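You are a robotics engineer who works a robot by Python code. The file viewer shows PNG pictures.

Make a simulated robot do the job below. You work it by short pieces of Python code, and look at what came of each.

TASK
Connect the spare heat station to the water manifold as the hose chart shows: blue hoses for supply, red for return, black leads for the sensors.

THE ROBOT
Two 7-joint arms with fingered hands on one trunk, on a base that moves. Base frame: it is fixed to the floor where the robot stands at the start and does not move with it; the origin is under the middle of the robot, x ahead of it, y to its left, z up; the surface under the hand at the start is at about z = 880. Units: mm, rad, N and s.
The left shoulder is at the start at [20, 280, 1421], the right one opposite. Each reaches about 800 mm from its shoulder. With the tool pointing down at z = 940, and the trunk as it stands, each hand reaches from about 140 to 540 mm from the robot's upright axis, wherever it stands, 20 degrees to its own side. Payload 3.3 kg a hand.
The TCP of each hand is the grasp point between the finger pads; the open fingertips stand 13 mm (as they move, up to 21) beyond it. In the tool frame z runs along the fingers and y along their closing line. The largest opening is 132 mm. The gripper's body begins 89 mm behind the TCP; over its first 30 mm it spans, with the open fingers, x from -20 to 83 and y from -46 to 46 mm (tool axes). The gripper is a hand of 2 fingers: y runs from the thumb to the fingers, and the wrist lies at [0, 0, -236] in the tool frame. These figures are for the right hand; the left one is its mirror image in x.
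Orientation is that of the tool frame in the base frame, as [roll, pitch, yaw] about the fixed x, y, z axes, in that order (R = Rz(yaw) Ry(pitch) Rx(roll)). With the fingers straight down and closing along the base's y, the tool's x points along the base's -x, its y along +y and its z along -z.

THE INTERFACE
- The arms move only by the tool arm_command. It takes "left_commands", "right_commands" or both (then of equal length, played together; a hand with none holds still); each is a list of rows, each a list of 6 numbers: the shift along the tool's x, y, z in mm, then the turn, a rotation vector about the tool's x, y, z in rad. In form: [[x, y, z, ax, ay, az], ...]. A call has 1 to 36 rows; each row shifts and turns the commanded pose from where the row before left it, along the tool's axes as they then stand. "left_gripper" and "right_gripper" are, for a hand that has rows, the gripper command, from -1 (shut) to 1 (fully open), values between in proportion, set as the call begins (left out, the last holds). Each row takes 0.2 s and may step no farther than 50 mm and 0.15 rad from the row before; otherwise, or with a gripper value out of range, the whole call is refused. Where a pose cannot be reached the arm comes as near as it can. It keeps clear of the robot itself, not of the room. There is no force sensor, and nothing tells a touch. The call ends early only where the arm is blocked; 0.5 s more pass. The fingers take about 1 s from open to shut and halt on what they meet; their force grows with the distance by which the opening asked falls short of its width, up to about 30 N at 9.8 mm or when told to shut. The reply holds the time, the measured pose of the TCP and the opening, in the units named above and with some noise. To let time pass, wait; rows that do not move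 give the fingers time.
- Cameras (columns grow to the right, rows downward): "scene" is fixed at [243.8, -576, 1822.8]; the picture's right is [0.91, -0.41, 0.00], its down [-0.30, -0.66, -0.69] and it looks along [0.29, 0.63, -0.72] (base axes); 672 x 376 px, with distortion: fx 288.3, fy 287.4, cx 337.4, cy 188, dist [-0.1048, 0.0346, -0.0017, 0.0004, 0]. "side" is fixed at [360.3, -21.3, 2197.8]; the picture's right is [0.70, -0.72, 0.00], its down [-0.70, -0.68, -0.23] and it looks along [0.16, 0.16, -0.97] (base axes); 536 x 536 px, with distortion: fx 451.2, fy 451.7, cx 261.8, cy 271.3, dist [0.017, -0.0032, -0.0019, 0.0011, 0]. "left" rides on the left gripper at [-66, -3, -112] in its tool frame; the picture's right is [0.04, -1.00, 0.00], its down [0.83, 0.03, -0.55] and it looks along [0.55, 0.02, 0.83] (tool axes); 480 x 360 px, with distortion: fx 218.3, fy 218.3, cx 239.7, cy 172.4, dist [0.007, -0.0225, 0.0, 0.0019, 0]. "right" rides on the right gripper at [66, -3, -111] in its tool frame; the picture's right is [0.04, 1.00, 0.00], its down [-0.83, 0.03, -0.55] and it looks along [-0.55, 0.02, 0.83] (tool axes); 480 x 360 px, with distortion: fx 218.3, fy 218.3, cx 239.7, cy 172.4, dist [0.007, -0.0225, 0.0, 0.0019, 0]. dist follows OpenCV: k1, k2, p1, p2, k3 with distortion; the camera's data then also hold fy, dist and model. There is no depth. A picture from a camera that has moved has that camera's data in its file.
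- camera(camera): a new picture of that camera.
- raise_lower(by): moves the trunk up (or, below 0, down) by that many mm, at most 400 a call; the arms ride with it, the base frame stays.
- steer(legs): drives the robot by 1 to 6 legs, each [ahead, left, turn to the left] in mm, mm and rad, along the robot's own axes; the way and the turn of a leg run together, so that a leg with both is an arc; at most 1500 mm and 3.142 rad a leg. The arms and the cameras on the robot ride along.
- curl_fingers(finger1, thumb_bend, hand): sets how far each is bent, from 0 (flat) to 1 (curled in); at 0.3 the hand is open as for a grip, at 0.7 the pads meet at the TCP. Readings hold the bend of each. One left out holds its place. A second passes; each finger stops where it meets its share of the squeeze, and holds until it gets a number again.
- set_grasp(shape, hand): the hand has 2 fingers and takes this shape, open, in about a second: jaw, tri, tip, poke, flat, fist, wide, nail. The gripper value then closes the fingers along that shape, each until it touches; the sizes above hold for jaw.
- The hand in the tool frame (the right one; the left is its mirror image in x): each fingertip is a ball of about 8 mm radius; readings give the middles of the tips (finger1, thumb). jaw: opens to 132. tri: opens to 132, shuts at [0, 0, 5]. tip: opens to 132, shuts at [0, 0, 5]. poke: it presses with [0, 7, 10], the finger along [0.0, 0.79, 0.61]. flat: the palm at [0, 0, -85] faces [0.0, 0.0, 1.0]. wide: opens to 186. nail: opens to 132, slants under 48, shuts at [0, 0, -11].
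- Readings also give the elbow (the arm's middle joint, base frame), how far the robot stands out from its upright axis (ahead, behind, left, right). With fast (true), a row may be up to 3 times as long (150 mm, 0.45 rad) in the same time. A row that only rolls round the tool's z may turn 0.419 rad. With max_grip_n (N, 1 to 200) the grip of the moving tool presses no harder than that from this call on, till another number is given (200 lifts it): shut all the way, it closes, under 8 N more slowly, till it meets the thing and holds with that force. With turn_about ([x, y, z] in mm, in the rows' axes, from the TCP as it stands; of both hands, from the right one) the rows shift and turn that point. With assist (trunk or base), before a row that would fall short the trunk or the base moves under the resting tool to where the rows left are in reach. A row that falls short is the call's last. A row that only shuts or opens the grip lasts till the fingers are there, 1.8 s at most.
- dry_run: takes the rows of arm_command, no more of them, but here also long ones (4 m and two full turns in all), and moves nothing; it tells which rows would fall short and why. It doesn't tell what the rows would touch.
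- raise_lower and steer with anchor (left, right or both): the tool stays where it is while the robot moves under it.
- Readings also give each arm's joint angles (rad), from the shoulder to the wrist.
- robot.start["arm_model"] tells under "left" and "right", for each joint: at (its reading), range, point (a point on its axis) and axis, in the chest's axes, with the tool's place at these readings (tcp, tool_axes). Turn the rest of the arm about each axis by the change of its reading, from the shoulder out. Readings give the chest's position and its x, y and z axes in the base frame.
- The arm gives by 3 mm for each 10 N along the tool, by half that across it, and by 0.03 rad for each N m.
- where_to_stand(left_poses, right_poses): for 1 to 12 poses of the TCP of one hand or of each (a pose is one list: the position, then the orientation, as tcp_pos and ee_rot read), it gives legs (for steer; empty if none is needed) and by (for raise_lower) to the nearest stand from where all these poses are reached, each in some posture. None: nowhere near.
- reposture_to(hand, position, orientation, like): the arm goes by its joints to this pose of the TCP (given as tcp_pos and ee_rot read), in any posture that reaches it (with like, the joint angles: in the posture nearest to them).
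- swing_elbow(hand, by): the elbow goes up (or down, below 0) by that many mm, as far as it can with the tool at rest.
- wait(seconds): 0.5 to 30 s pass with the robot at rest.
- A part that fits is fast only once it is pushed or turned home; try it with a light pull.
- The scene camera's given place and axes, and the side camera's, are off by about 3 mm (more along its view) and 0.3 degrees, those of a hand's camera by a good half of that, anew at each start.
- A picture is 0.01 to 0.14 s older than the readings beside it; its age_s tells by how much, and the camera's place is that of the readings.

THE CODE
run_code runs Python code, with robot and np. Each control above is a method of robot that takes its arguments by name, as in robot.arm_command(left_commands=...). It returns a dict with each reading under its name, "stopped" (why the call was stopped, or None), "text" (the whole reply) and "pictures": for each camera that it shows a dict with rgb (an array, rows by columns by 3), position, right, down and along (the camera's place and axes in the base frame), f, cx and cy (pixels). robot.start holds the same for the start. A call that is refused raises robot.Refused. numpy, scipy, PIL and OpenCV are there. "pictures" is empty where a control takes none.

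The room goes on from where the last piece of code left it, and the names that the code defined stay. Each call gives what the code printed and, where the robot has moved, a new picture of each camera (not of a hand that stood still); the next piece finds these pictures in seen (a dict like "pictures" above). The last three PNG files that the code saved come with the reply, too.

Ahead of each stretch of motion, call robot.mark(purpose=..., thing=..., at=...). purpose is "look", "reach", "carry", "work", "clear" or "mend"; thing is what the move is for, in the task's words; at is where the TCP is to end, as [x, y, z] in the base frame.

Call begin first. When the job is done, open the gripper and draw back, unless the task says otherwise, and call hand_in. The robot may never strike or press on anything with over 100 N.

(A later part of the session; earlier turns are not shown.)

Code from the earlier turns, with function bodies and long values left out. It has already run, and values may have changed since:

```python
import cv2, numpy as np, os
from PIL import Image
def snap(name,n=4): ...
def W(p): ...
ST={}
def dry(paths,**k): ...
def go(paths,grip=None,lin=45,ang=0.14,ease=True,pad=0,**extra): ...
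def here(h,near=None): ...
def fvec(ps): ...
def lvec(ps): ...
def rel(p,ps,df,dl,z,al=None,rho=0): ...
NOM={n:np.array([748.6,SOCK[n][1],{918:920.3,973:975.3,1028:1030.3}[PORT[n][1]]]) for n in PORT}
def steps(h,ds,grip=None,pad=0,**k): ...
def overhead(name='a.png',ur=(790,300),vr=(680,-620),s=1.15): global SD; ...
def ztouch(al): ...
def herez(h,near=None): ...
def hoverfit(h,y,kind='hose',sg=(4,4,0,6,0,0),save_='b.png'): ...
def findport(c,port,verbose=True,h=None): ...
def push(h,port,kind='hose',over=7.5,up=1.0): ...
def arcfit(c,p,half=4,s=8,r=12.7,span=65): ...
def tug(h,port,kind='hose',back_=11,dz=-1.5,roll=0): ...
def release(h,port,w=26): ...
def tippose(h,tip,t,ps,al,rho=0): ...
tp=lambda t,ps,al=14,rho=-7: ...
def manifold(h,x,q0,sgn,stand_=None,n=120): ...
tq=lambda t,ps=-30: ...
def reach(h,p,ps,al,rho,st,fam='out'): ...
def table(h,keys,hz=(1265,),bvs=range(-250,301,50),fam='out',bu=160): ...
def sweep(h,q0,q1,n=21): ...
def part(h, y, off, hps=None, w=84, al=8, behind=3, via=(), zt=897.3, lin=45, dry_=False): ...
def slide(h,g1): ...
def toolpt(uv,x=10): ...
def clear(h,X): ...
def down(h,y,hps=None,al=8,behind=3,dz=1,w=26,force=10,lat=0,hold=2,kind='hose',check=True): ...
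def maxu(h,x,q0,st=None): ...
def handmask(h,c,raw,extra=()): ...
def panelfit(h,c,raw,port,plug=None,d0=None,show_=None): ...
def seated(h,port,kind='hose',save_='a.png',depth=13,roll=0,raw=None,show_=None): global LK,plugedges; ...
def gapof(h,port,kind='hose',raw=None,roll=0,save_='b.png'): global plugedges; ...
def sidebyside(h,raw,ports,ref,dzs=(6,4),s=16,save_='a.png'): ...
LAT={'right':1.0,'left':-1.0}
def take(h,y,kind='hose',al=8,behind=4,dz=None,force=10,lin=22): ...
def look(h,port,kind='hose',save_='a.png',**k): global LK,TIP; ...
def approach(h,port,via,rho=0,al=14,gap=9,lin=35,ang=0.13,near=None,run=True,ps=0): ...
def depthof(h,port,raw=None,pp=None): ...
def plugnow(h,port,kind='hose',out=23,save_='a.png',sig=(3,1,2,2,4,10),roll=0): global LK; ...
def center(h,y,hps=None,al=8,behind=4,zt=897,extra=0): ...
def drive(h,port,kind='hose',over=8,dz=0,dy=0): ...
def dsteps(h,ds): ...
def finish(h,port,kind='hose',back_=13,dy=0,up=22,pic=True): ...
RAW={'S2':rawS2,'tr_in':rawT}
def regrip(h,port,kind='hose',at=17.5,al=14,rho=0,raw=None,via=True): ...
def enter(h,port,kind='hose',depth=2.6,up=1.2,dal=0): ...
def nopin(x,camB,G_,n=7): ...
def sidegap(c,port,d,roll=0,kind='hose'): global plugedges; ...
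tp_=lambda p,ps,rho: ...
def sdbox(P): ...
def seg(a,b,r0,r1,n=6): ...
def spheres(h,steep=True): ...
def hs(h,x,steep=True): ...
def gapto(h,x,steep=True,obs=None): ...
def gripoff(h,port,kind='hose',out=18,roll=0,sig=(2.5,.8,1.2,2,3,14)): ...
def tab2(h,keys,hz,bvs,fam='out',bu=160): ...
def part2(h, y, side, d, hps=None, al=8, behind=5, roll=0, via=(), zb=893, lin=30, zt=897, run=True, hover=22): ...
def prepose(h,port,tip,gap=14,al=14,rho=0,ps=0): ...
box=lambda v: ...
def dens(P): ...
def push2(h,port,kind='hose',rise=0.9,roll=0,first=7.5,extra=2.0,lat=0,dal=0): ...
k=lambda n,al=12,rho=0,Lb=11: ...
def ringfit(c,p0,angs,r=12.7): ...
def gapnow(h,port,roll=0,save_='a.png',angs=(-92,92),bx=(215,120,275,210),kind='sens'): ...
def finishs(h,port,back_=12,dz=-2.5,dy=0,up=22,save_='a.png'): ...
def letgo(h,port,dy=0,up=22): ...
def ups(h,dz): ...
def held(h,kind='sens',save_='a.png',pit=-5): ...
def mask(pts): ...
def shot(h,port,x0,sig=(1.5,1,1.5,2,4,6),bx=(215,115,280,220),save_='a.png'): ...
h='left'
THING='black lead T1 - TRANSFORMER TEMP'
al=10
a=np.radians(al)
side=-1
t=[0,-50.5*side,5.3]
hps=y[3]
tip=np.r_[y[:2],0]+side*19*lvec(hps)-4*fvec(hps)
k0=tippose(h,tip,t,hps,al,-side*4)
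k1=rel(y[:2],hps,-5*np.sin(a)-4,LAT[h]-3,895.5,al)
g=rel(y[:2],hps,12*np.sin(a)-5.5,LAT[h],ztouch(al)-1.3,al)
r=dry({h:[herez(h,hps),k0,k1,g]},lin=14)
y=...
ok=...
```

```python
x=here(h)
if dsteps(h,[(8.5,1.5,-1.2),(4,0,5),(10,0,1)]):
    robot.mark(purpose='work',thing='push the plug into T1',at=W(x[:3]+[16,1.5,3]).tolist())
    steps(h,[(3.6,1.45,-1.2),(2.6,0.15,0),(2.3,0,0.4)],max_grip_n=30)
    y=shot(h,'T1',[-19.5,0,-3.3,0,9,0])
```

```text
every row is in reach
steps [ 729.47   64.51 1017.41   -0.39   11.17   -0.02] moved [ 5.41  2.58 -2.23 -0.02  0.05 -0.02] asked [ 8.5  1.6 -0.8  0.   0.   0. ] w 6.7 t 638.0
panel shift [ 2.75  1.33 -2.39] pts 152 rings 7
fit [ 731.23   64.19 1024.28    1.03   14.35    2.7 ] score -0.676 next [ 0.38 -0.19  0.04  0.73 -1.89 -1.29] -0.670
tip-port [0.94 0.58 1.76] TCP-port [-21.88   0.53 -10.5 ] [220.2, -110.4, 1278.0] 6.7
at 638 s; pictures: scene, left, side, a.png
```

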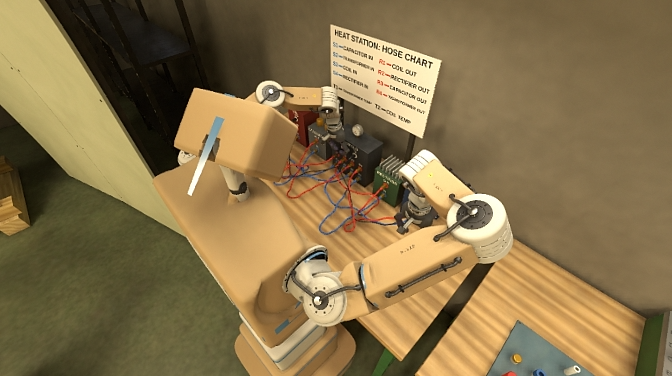

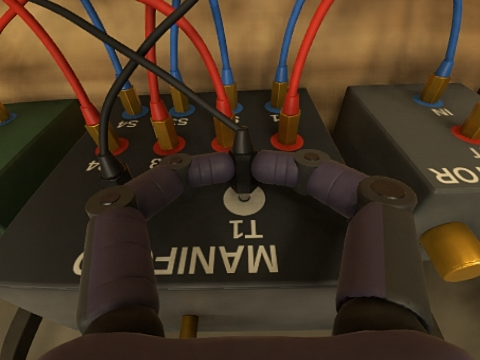

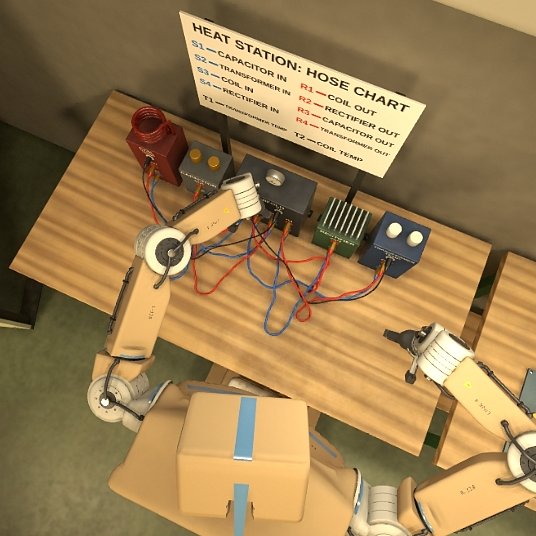

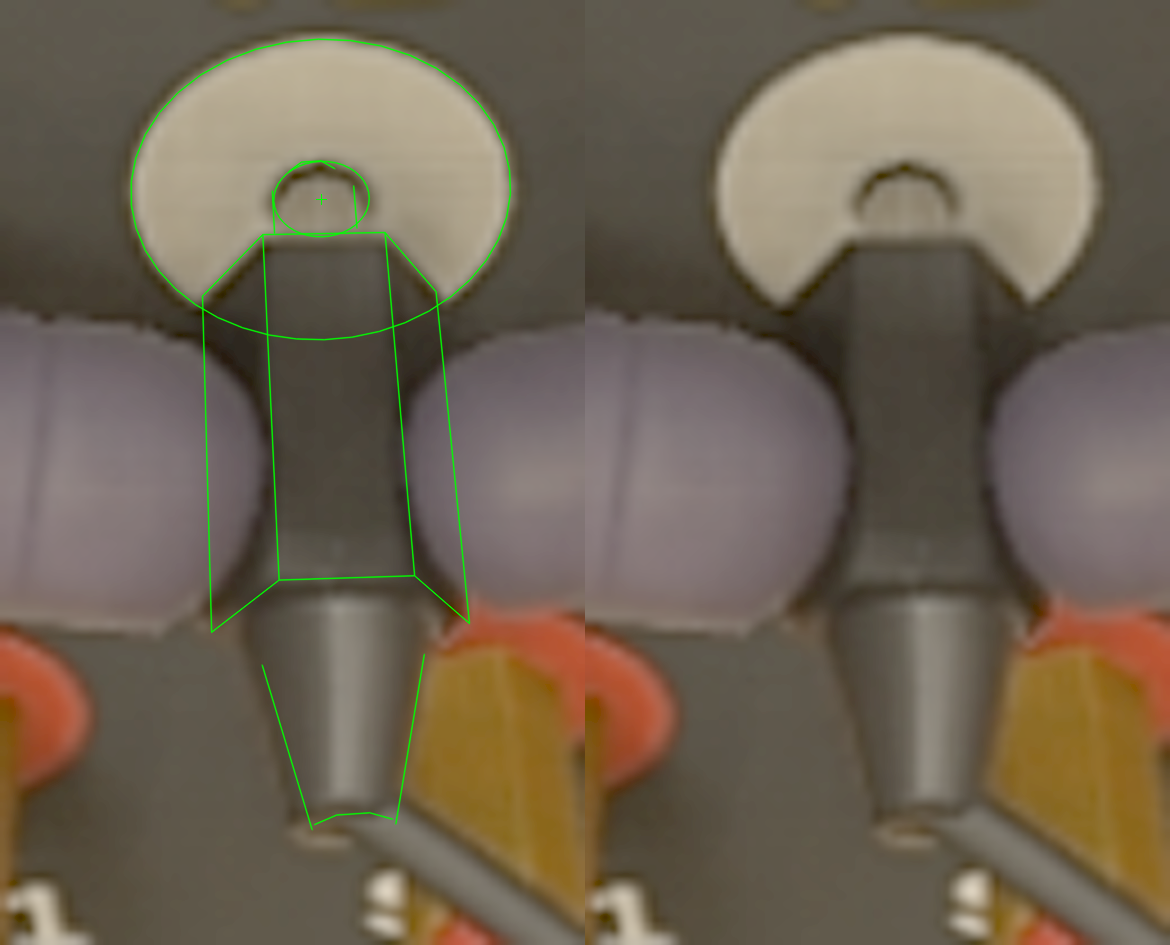

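```python
steps(h,[(0.2,0,1.9),(0.4,0,1.8),(1.2,0,0.9),(1.9,0,0.3),(1.9,0,0.2)],max_grip_n=30)
y=shot(h,'T1',[-15.5,0,-1,0,3,0],sig=(1.5,1,1,2,2.5,6));print(ST[h+'_joint angles'])
```

```text
steps [ 730.9    65.63 1019.68   -0.48   10.69    0.  ] moved [ 1.42  1.11  2.27 -0.09 -0.48  0.03] asked [5.6 0.  5.1 0.  0.  0. ] w 6.0 t 639.3
panel shift [ 2.26  2.   -2.99] pts 166 rings 7
fit [ 734.74   64.31 1025.76    2.6    -1.31    0.34] score -0.638 next [-0.13  0.15  0.17 -0.    0.08  3.28] -0.629
tip-port [ 5.6   0.63 -2.05] TCP-port [-19.96   0.97  -7.62] [219.1, -111.6, 1275.8] 6.0
[1.874, 0.166, -2.225, 0.885, -1.112, 0.473, 0.792]
at 639 s; pictures: scene, side, a.png
```

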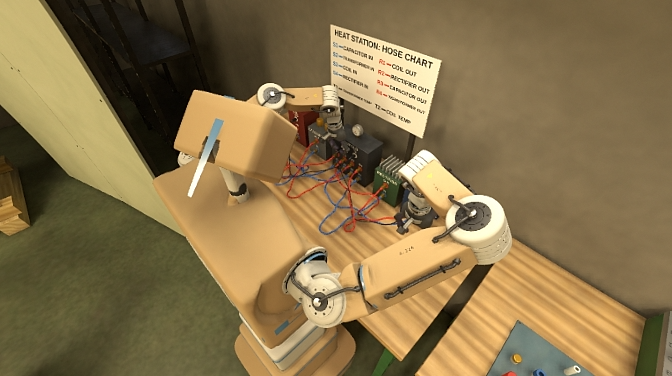

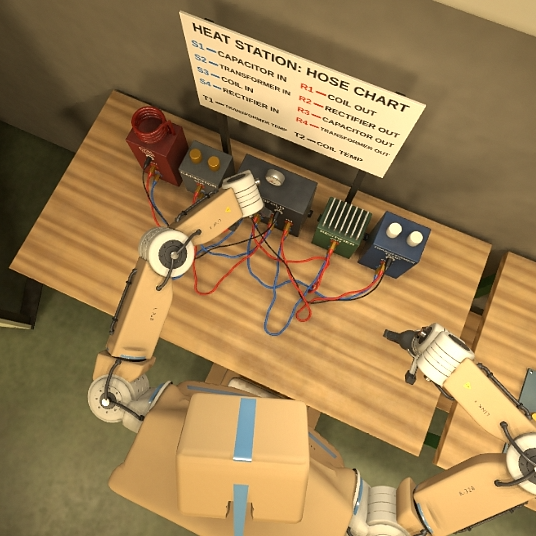

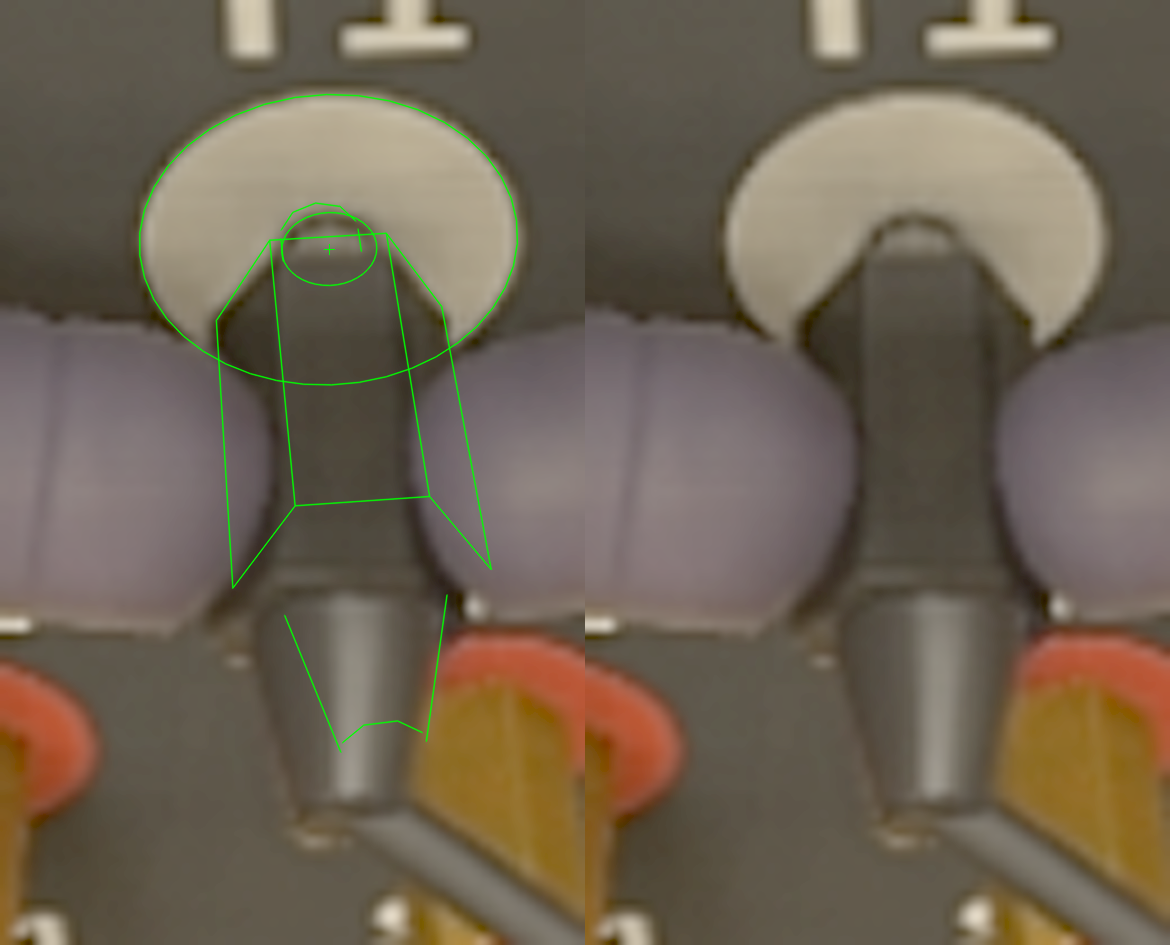

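```python
steps(h,[(-2.5,-0.5,1.0),(0,-0.4,1.3),(2.0,0,0.2),(2.0,0,0),(1.5,0,0)],max_grip_n=30)
pp=gapnow(h,'T1',angs=(-85,85));print(ST[h+'_joint angles'])
```

```text
steps [ 733.     64.84 1023.07   -0.46   10.54    0.02] moved [ 2.1  -0.79  3.38  0.02 -0.14  0.02] asked [ 3.  -0.9  2.5  0.   0.   0. ] w 5.8 t 640.6
panel shift [ 2.36  1.55 -0.87] pts 164 rings 7
ring [ 1.4   1.52 -0.33] TCP-port [-17.     0.66  -6.9 ]
T1 gap 4.3 [ 0.18 -0.11  5.1 ]
[218.3, -111.9, 1275.6] 5.8 [[0.5, 12.9, -10.5], [0.3, -11.1, -10.9]]
[1.868, 0.141, -2.244, 0.84, -1.117, 0.503, 0.778]
at 641 s; pictures: scene, side, a.png
```

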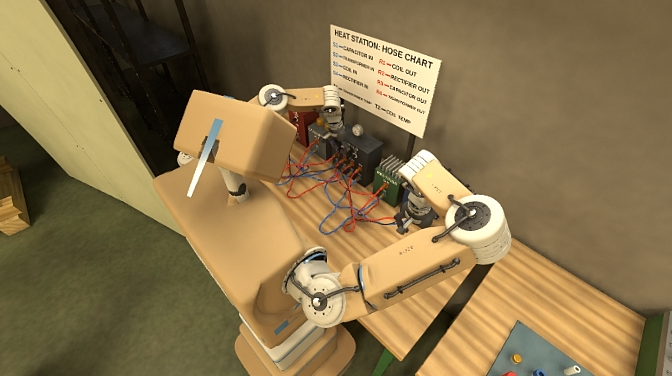

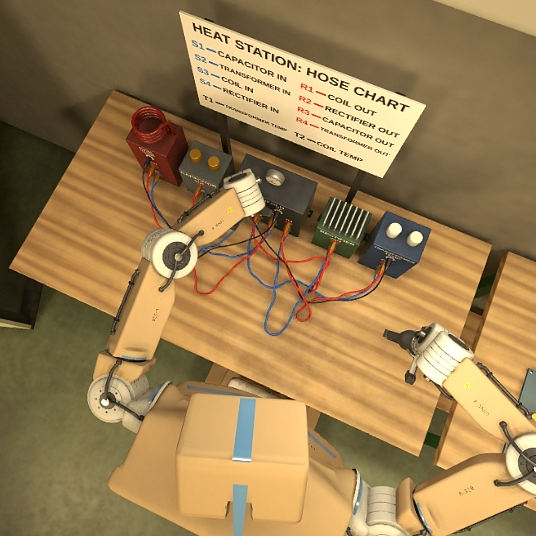

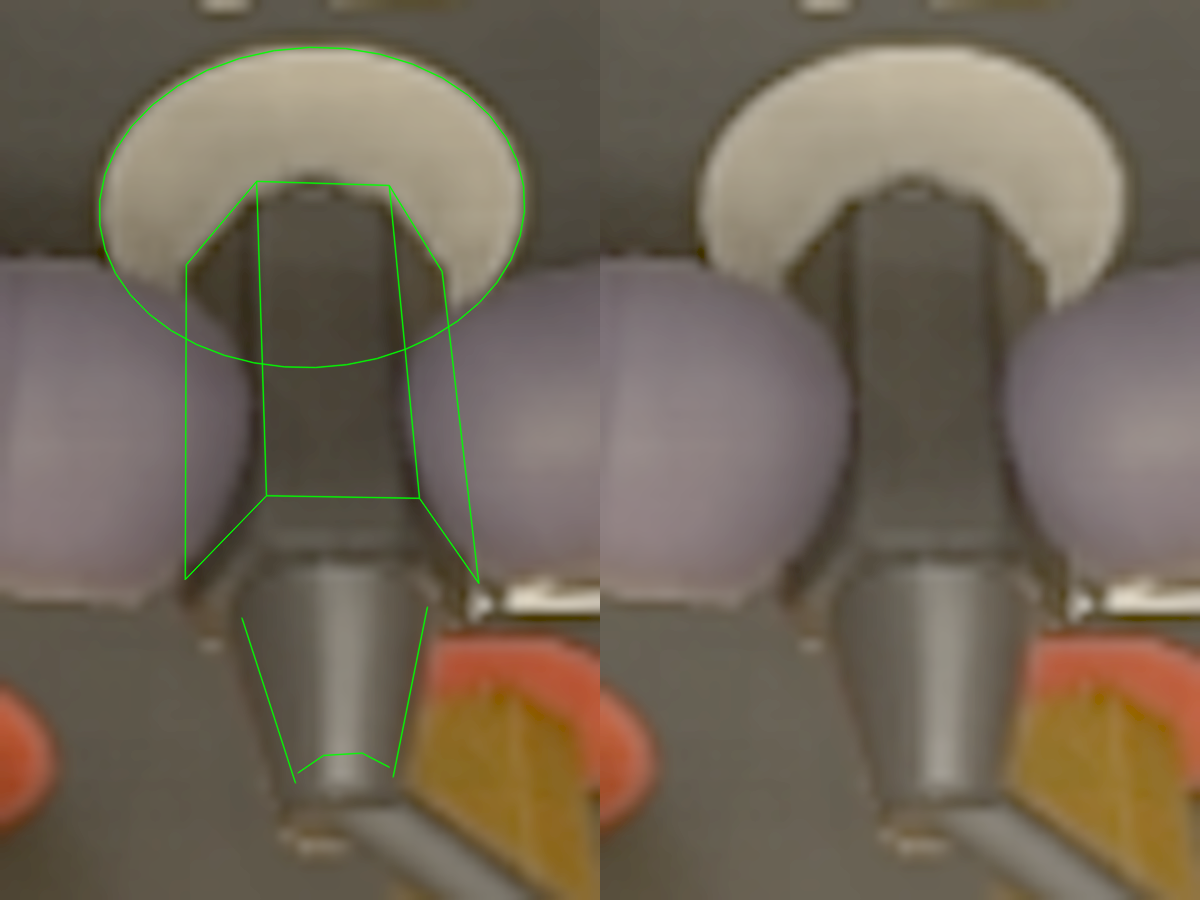

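```python
steps(h,[(-2.0,-0.3,0.9),(0,-0.2,1.1),(2.0,0,0.1),(2.0,0,0),(1.5,0,0)],max_grip_n=30)
pp=gapnow(h,'T1',angs=(-80,80));print(ST[h+'_joint angles'])
```

```text
steps [ 736.53   64.64 1023.43   -0.38   10.45   -0.11] moved [ 3.54 -0.2   0.36  0.07 -0.1  -0.14] asked [ 3.5 -0.5  2.1  0.   0.   0. ] w 5.6 t 641.8
panel shift [ 2.07  1.28 -2.12] pts 157 rings 7
ring [ 3.36  1.29 -3.22] TCP-port [-15.43   0.69  -3.65]
T1 gap 0.8 [0.86 0.83 3.86]
[218.6, -112.6, 1275.1] 5.6 [[0.5, 12.9, -10.5], [0.3, -11.1, -10.9]]
[1.864, 0.124, -2.26, 0.799, -1.117, 0.531, 0.764]
at 642 s; pictures: scene, left, side, a.png
```

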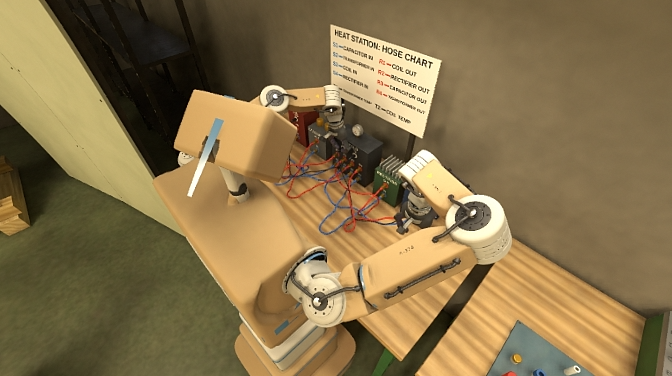

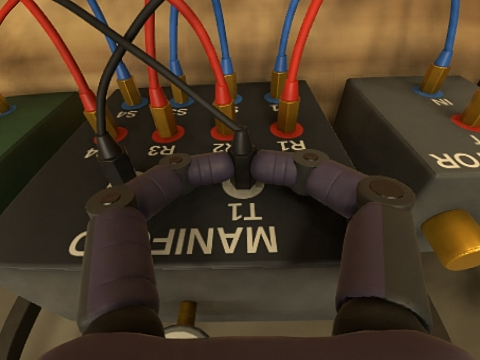

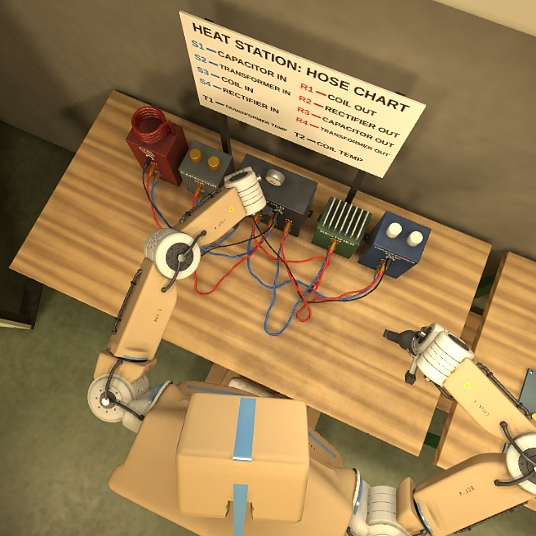

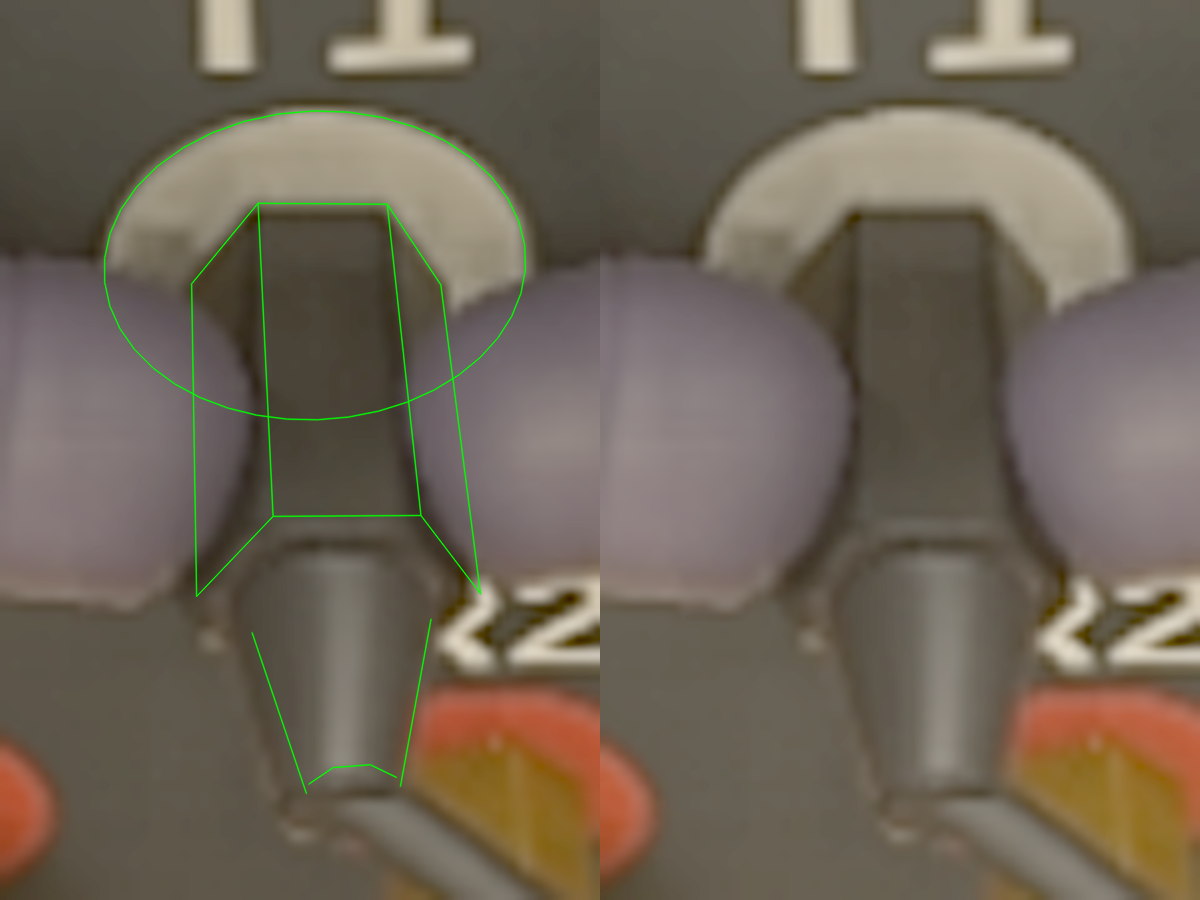

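```python
steps(h,[(1.3,0,0),(1.3,0,0)],max_grip_n=30)
pp=gapnow(h,'T1',angs=(-80,80))
finishs(h,'T1',back_=13,dz=-3)
```

```text
steps [ 737.13   65.11 1023.15   -0.38   10.2     0.07] moved [ 0.59  0.47 -0.28 -0.   -0.25  0.18] asked [2.6 0.  0.  0.  0.  0. ] w 5.6 t 642.3
panel shift [ 2.02  2.08 -2.82] pts 152 rings 7
ring [ 3.28  1.85 -3.91] TCP-port [-14.75   0.61  -3.24]
T1 gap 0.3 [0.47 0.48 2.55]
[218.7, -111.1, 1276.2] 5.6 [[0.5, 12.9, -10.5], [0.3, -11.1, -10.9]]
steps [ 735.28   63.93 1022.77   -0.44   11.21    0.04] moved [-1.84 -1.18 -0.38 -0.06  1.02 -0.02] asked [-13.   0.  -3.   0.   0.   0.] w 7.1 t 643.3
panel shift [ 1.92  1.33 -2.76] pts 159 rings 7
ring [ 2.88  1.15 -3.55] TCP-port [-16.2    0.12  -3.97]
T1 gap 1.6 [0.63 0.71 4.04]
[223.5, -108.7, 1275.7] 7.1 [[0.1, 11.7, -9.3], [0.5, -11.9, -11.0]]
at 643 s; pictures: scene, side, a.png, b.png
```

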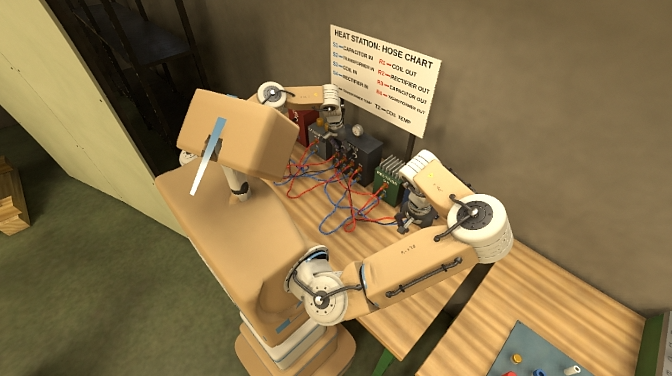

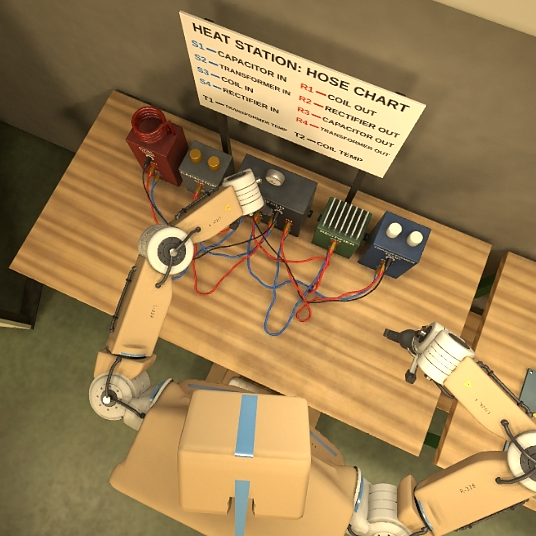

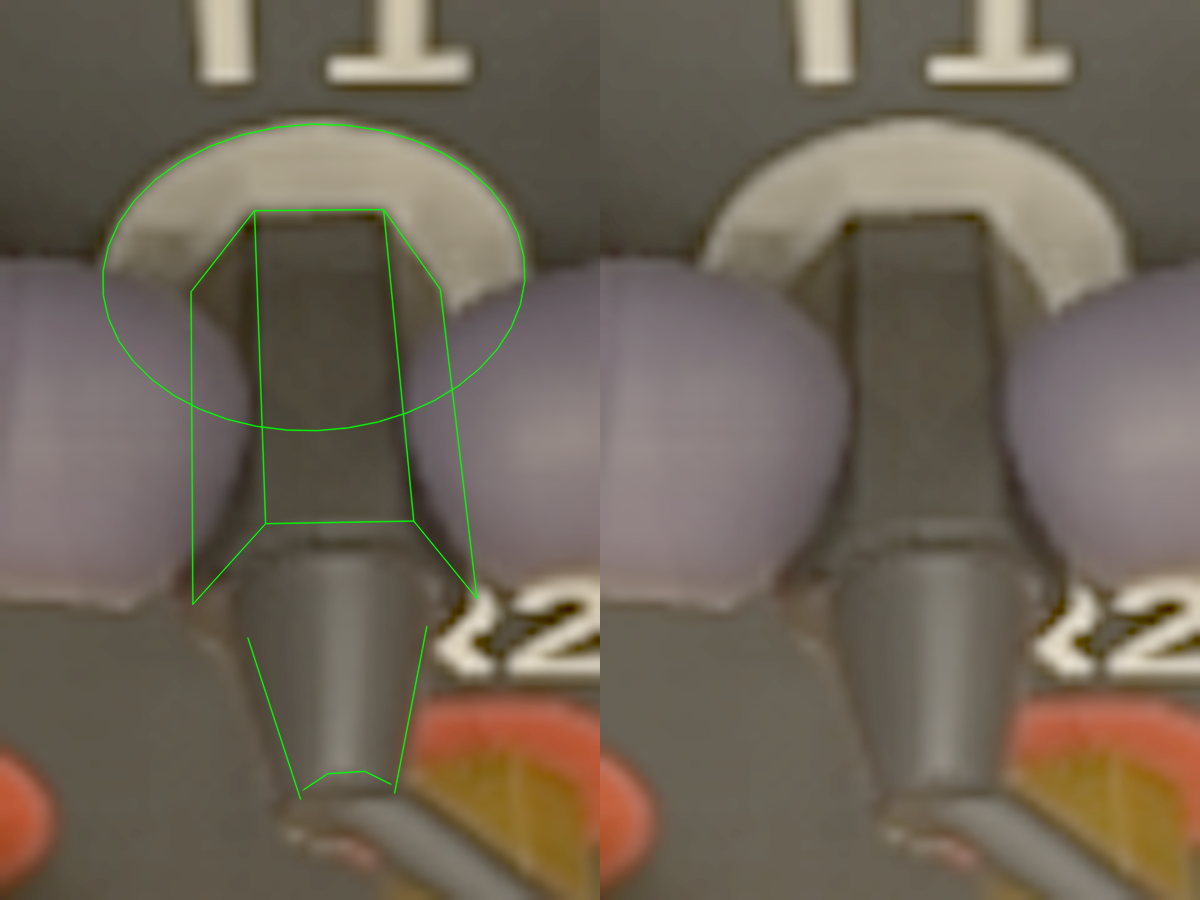

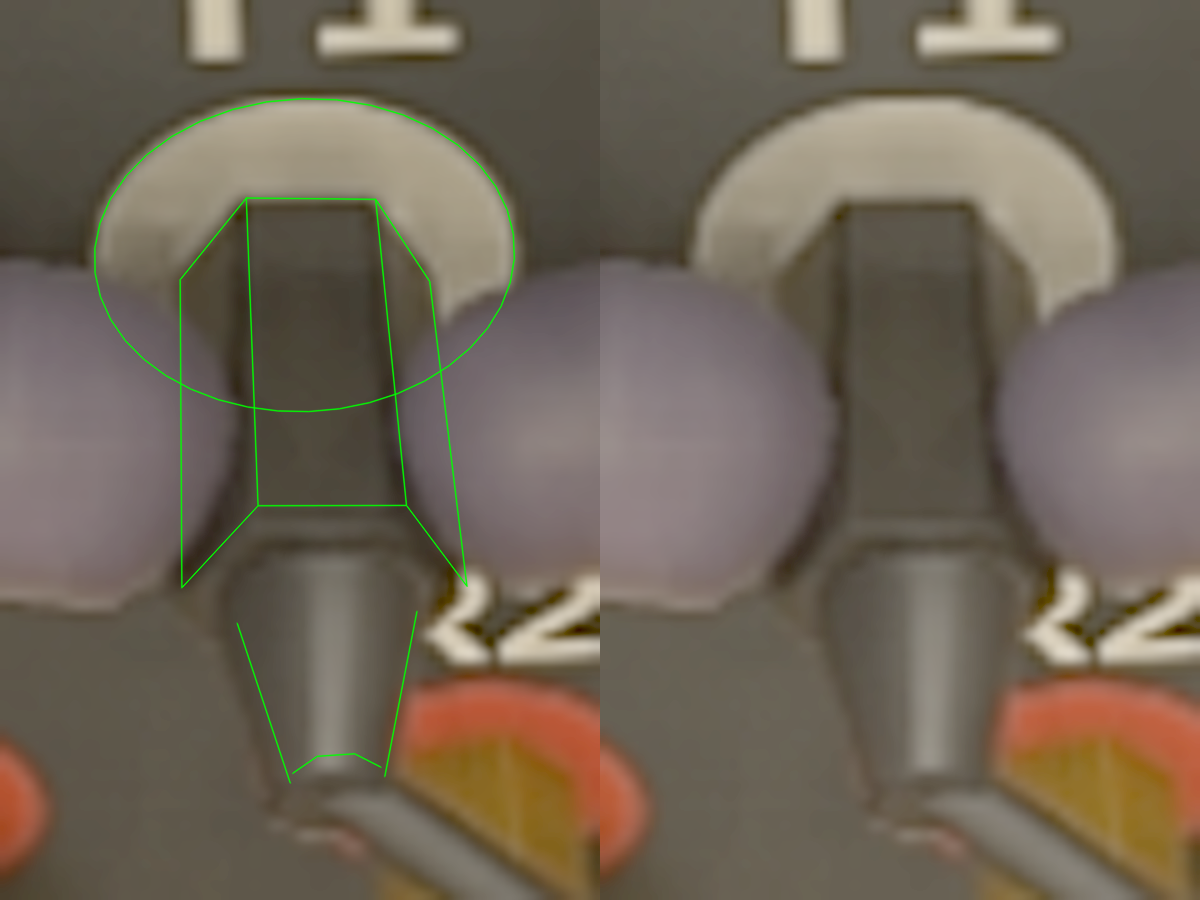

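```python
letgo(h,'T1',up=26)
Image.fromarray(RAW['T1']['rgb']).resize((1200,900),Image.LANCZOS).rotate(180).save('b.png')
```

```text
steps [ 707.48   62.4  1049.96   -0.28   11.07    0.02] moved [-27.81  -1.53  27.19   0.16  -0.14  -0.03] asked [-24.   0.  26.   0.   0.   0.] w 24.9 t 645.9
panel shift [ 2.21  0.84 -1.33] pts 150 rings 7
ring [ 2.43  0.72 -1.59]
T1 gap 1.9 [-0.3   1.5   0.34]
at 646 s; pictures: scene, left, side, a.png, b.png
```

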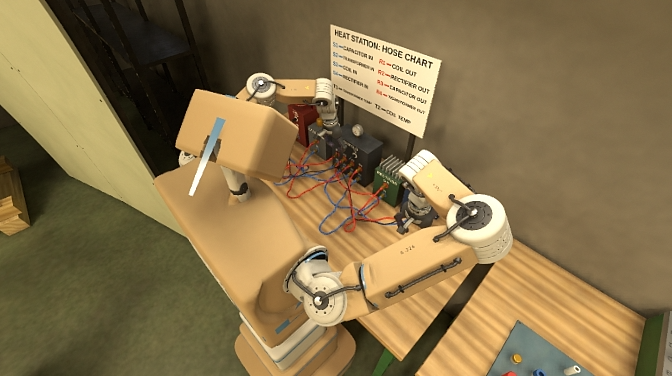

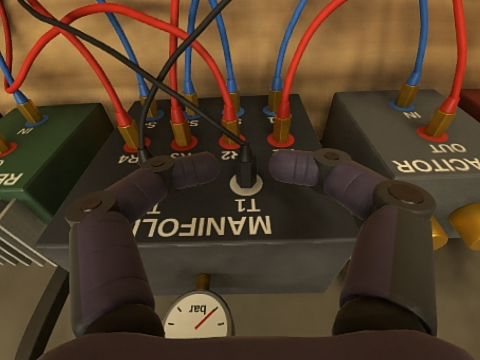

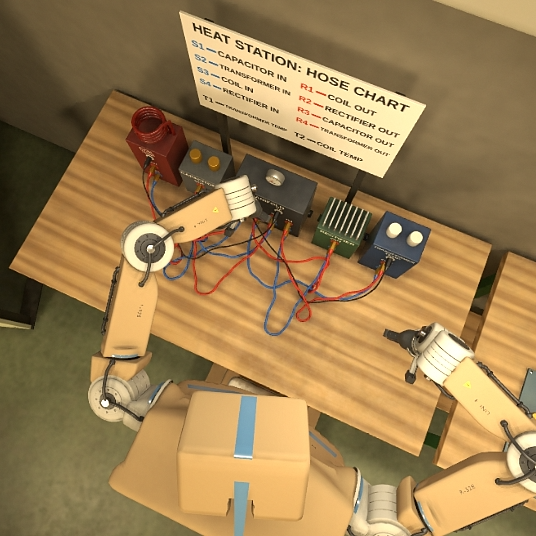

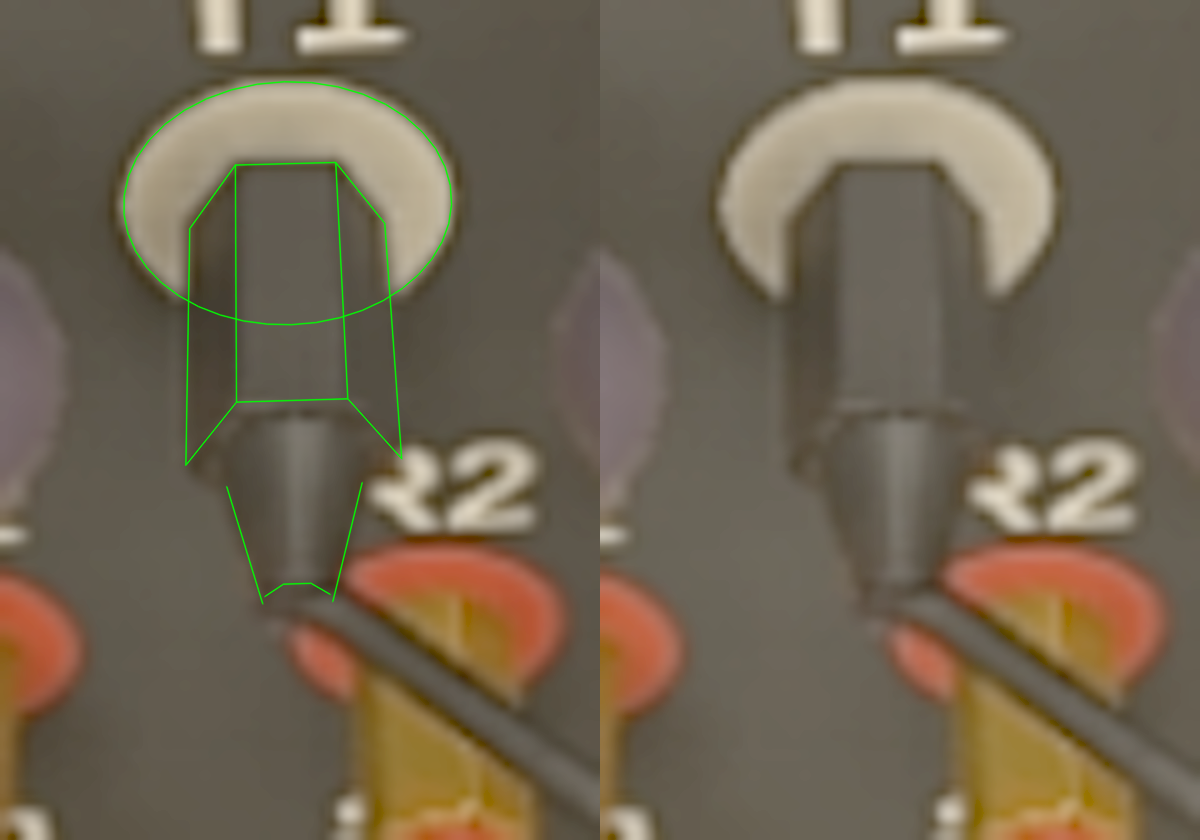

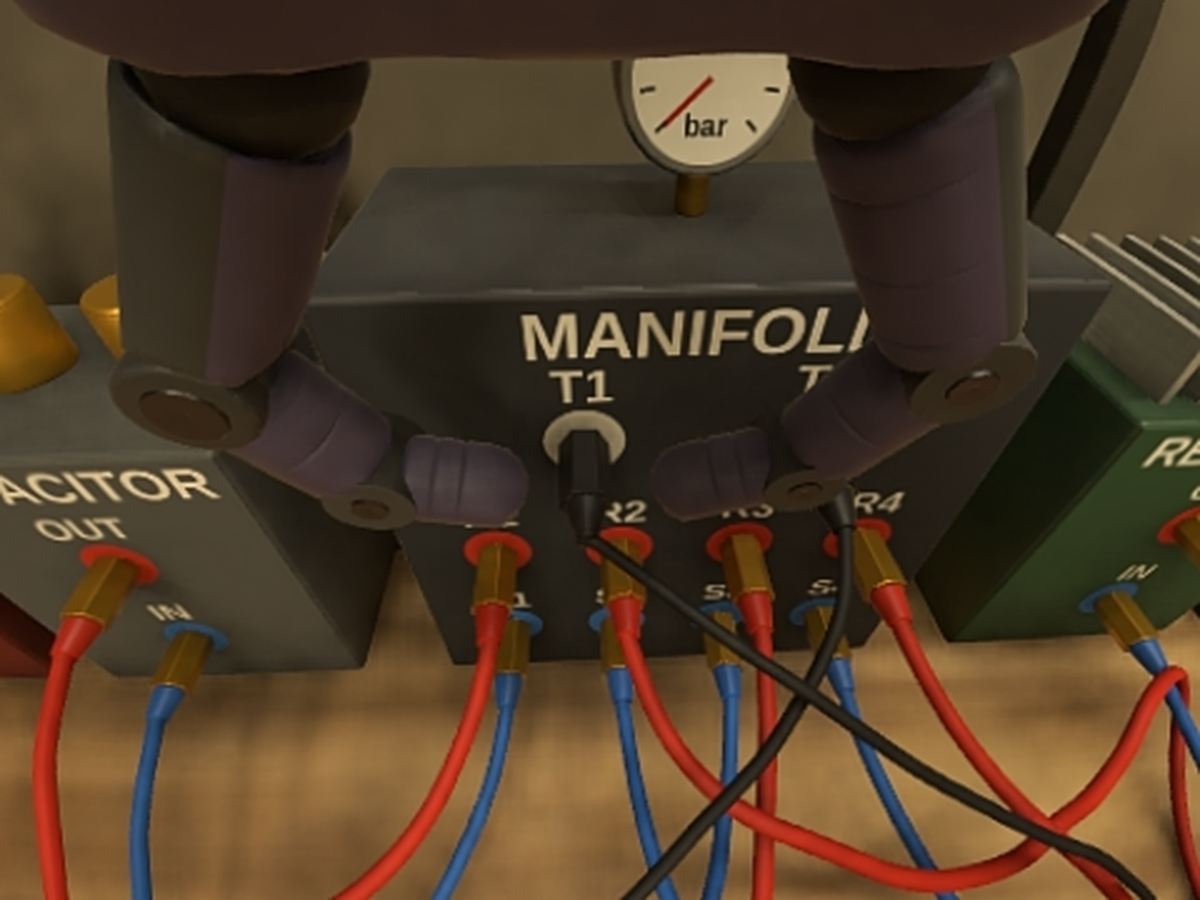

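```python
pL=[herez('left',0),np.array([660,75,1098,0,12,0.]),np.array([540,150,1130,0,10,0.])]
xr=herez('right',0);pR=[xr,xr+[-15,-10,35,0,0,0]]
r=dry({'left':pL,'right':pR},lin=35)
if 'every row' in r['text']:
    robot.mark(purpose='clear',thing='hands away from the hoses and leads',at=W(pL[-1][:3]).tolist())
    go({'left':pL,'right':pR},grip={'left':1,'right':1},lin=35)
    overhead('a.png',ur=(900,380),vr=(560,-480),s=1.4)
    Image.fromarray(snap('left',10)['rgb']).resize((1200,900),Image.LANCZOS).rotate(180).save('b.png')
    Image.fromarray(snap('right',10)['rgb']).resize((1200,900),Image.LANCZOS).rotate(180).save('c.png')
```

```text
8 rows: every row is in reach
left fingertips at the last pose, as now bent (base frame): [[461.0, 306.0, 1140.0], [446.0, 345.0, 1141.0]]
right fingertips at the last pose, as now bent (base frame): [[639.0, -214.0, 1131.0], [654.0, -254.0, 1132.0]]
left 8 rows -> [ 539.36  149.87 1130.5     0.03    9.97    0.09] err [-0.64 -0.13  0.5   0.03 -0.03  0.09] w 131.7 q [ 2.46  0.82 -2.13  2.06 -1.34  0.39  1.16]
right 8 rows -> [ 525.74 -441.36 1120.6     0.04    4.98   -0.03] err [-1.79 -1.38 -1.34  0.04 -0.1  -0.04] w 131.8 q [ 2.36  0.62 -2.04  2.04 -1.28  0.47  1.35]
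at 649 s; pictures: scene, right, left, side, a.png, b.png, c.png
```

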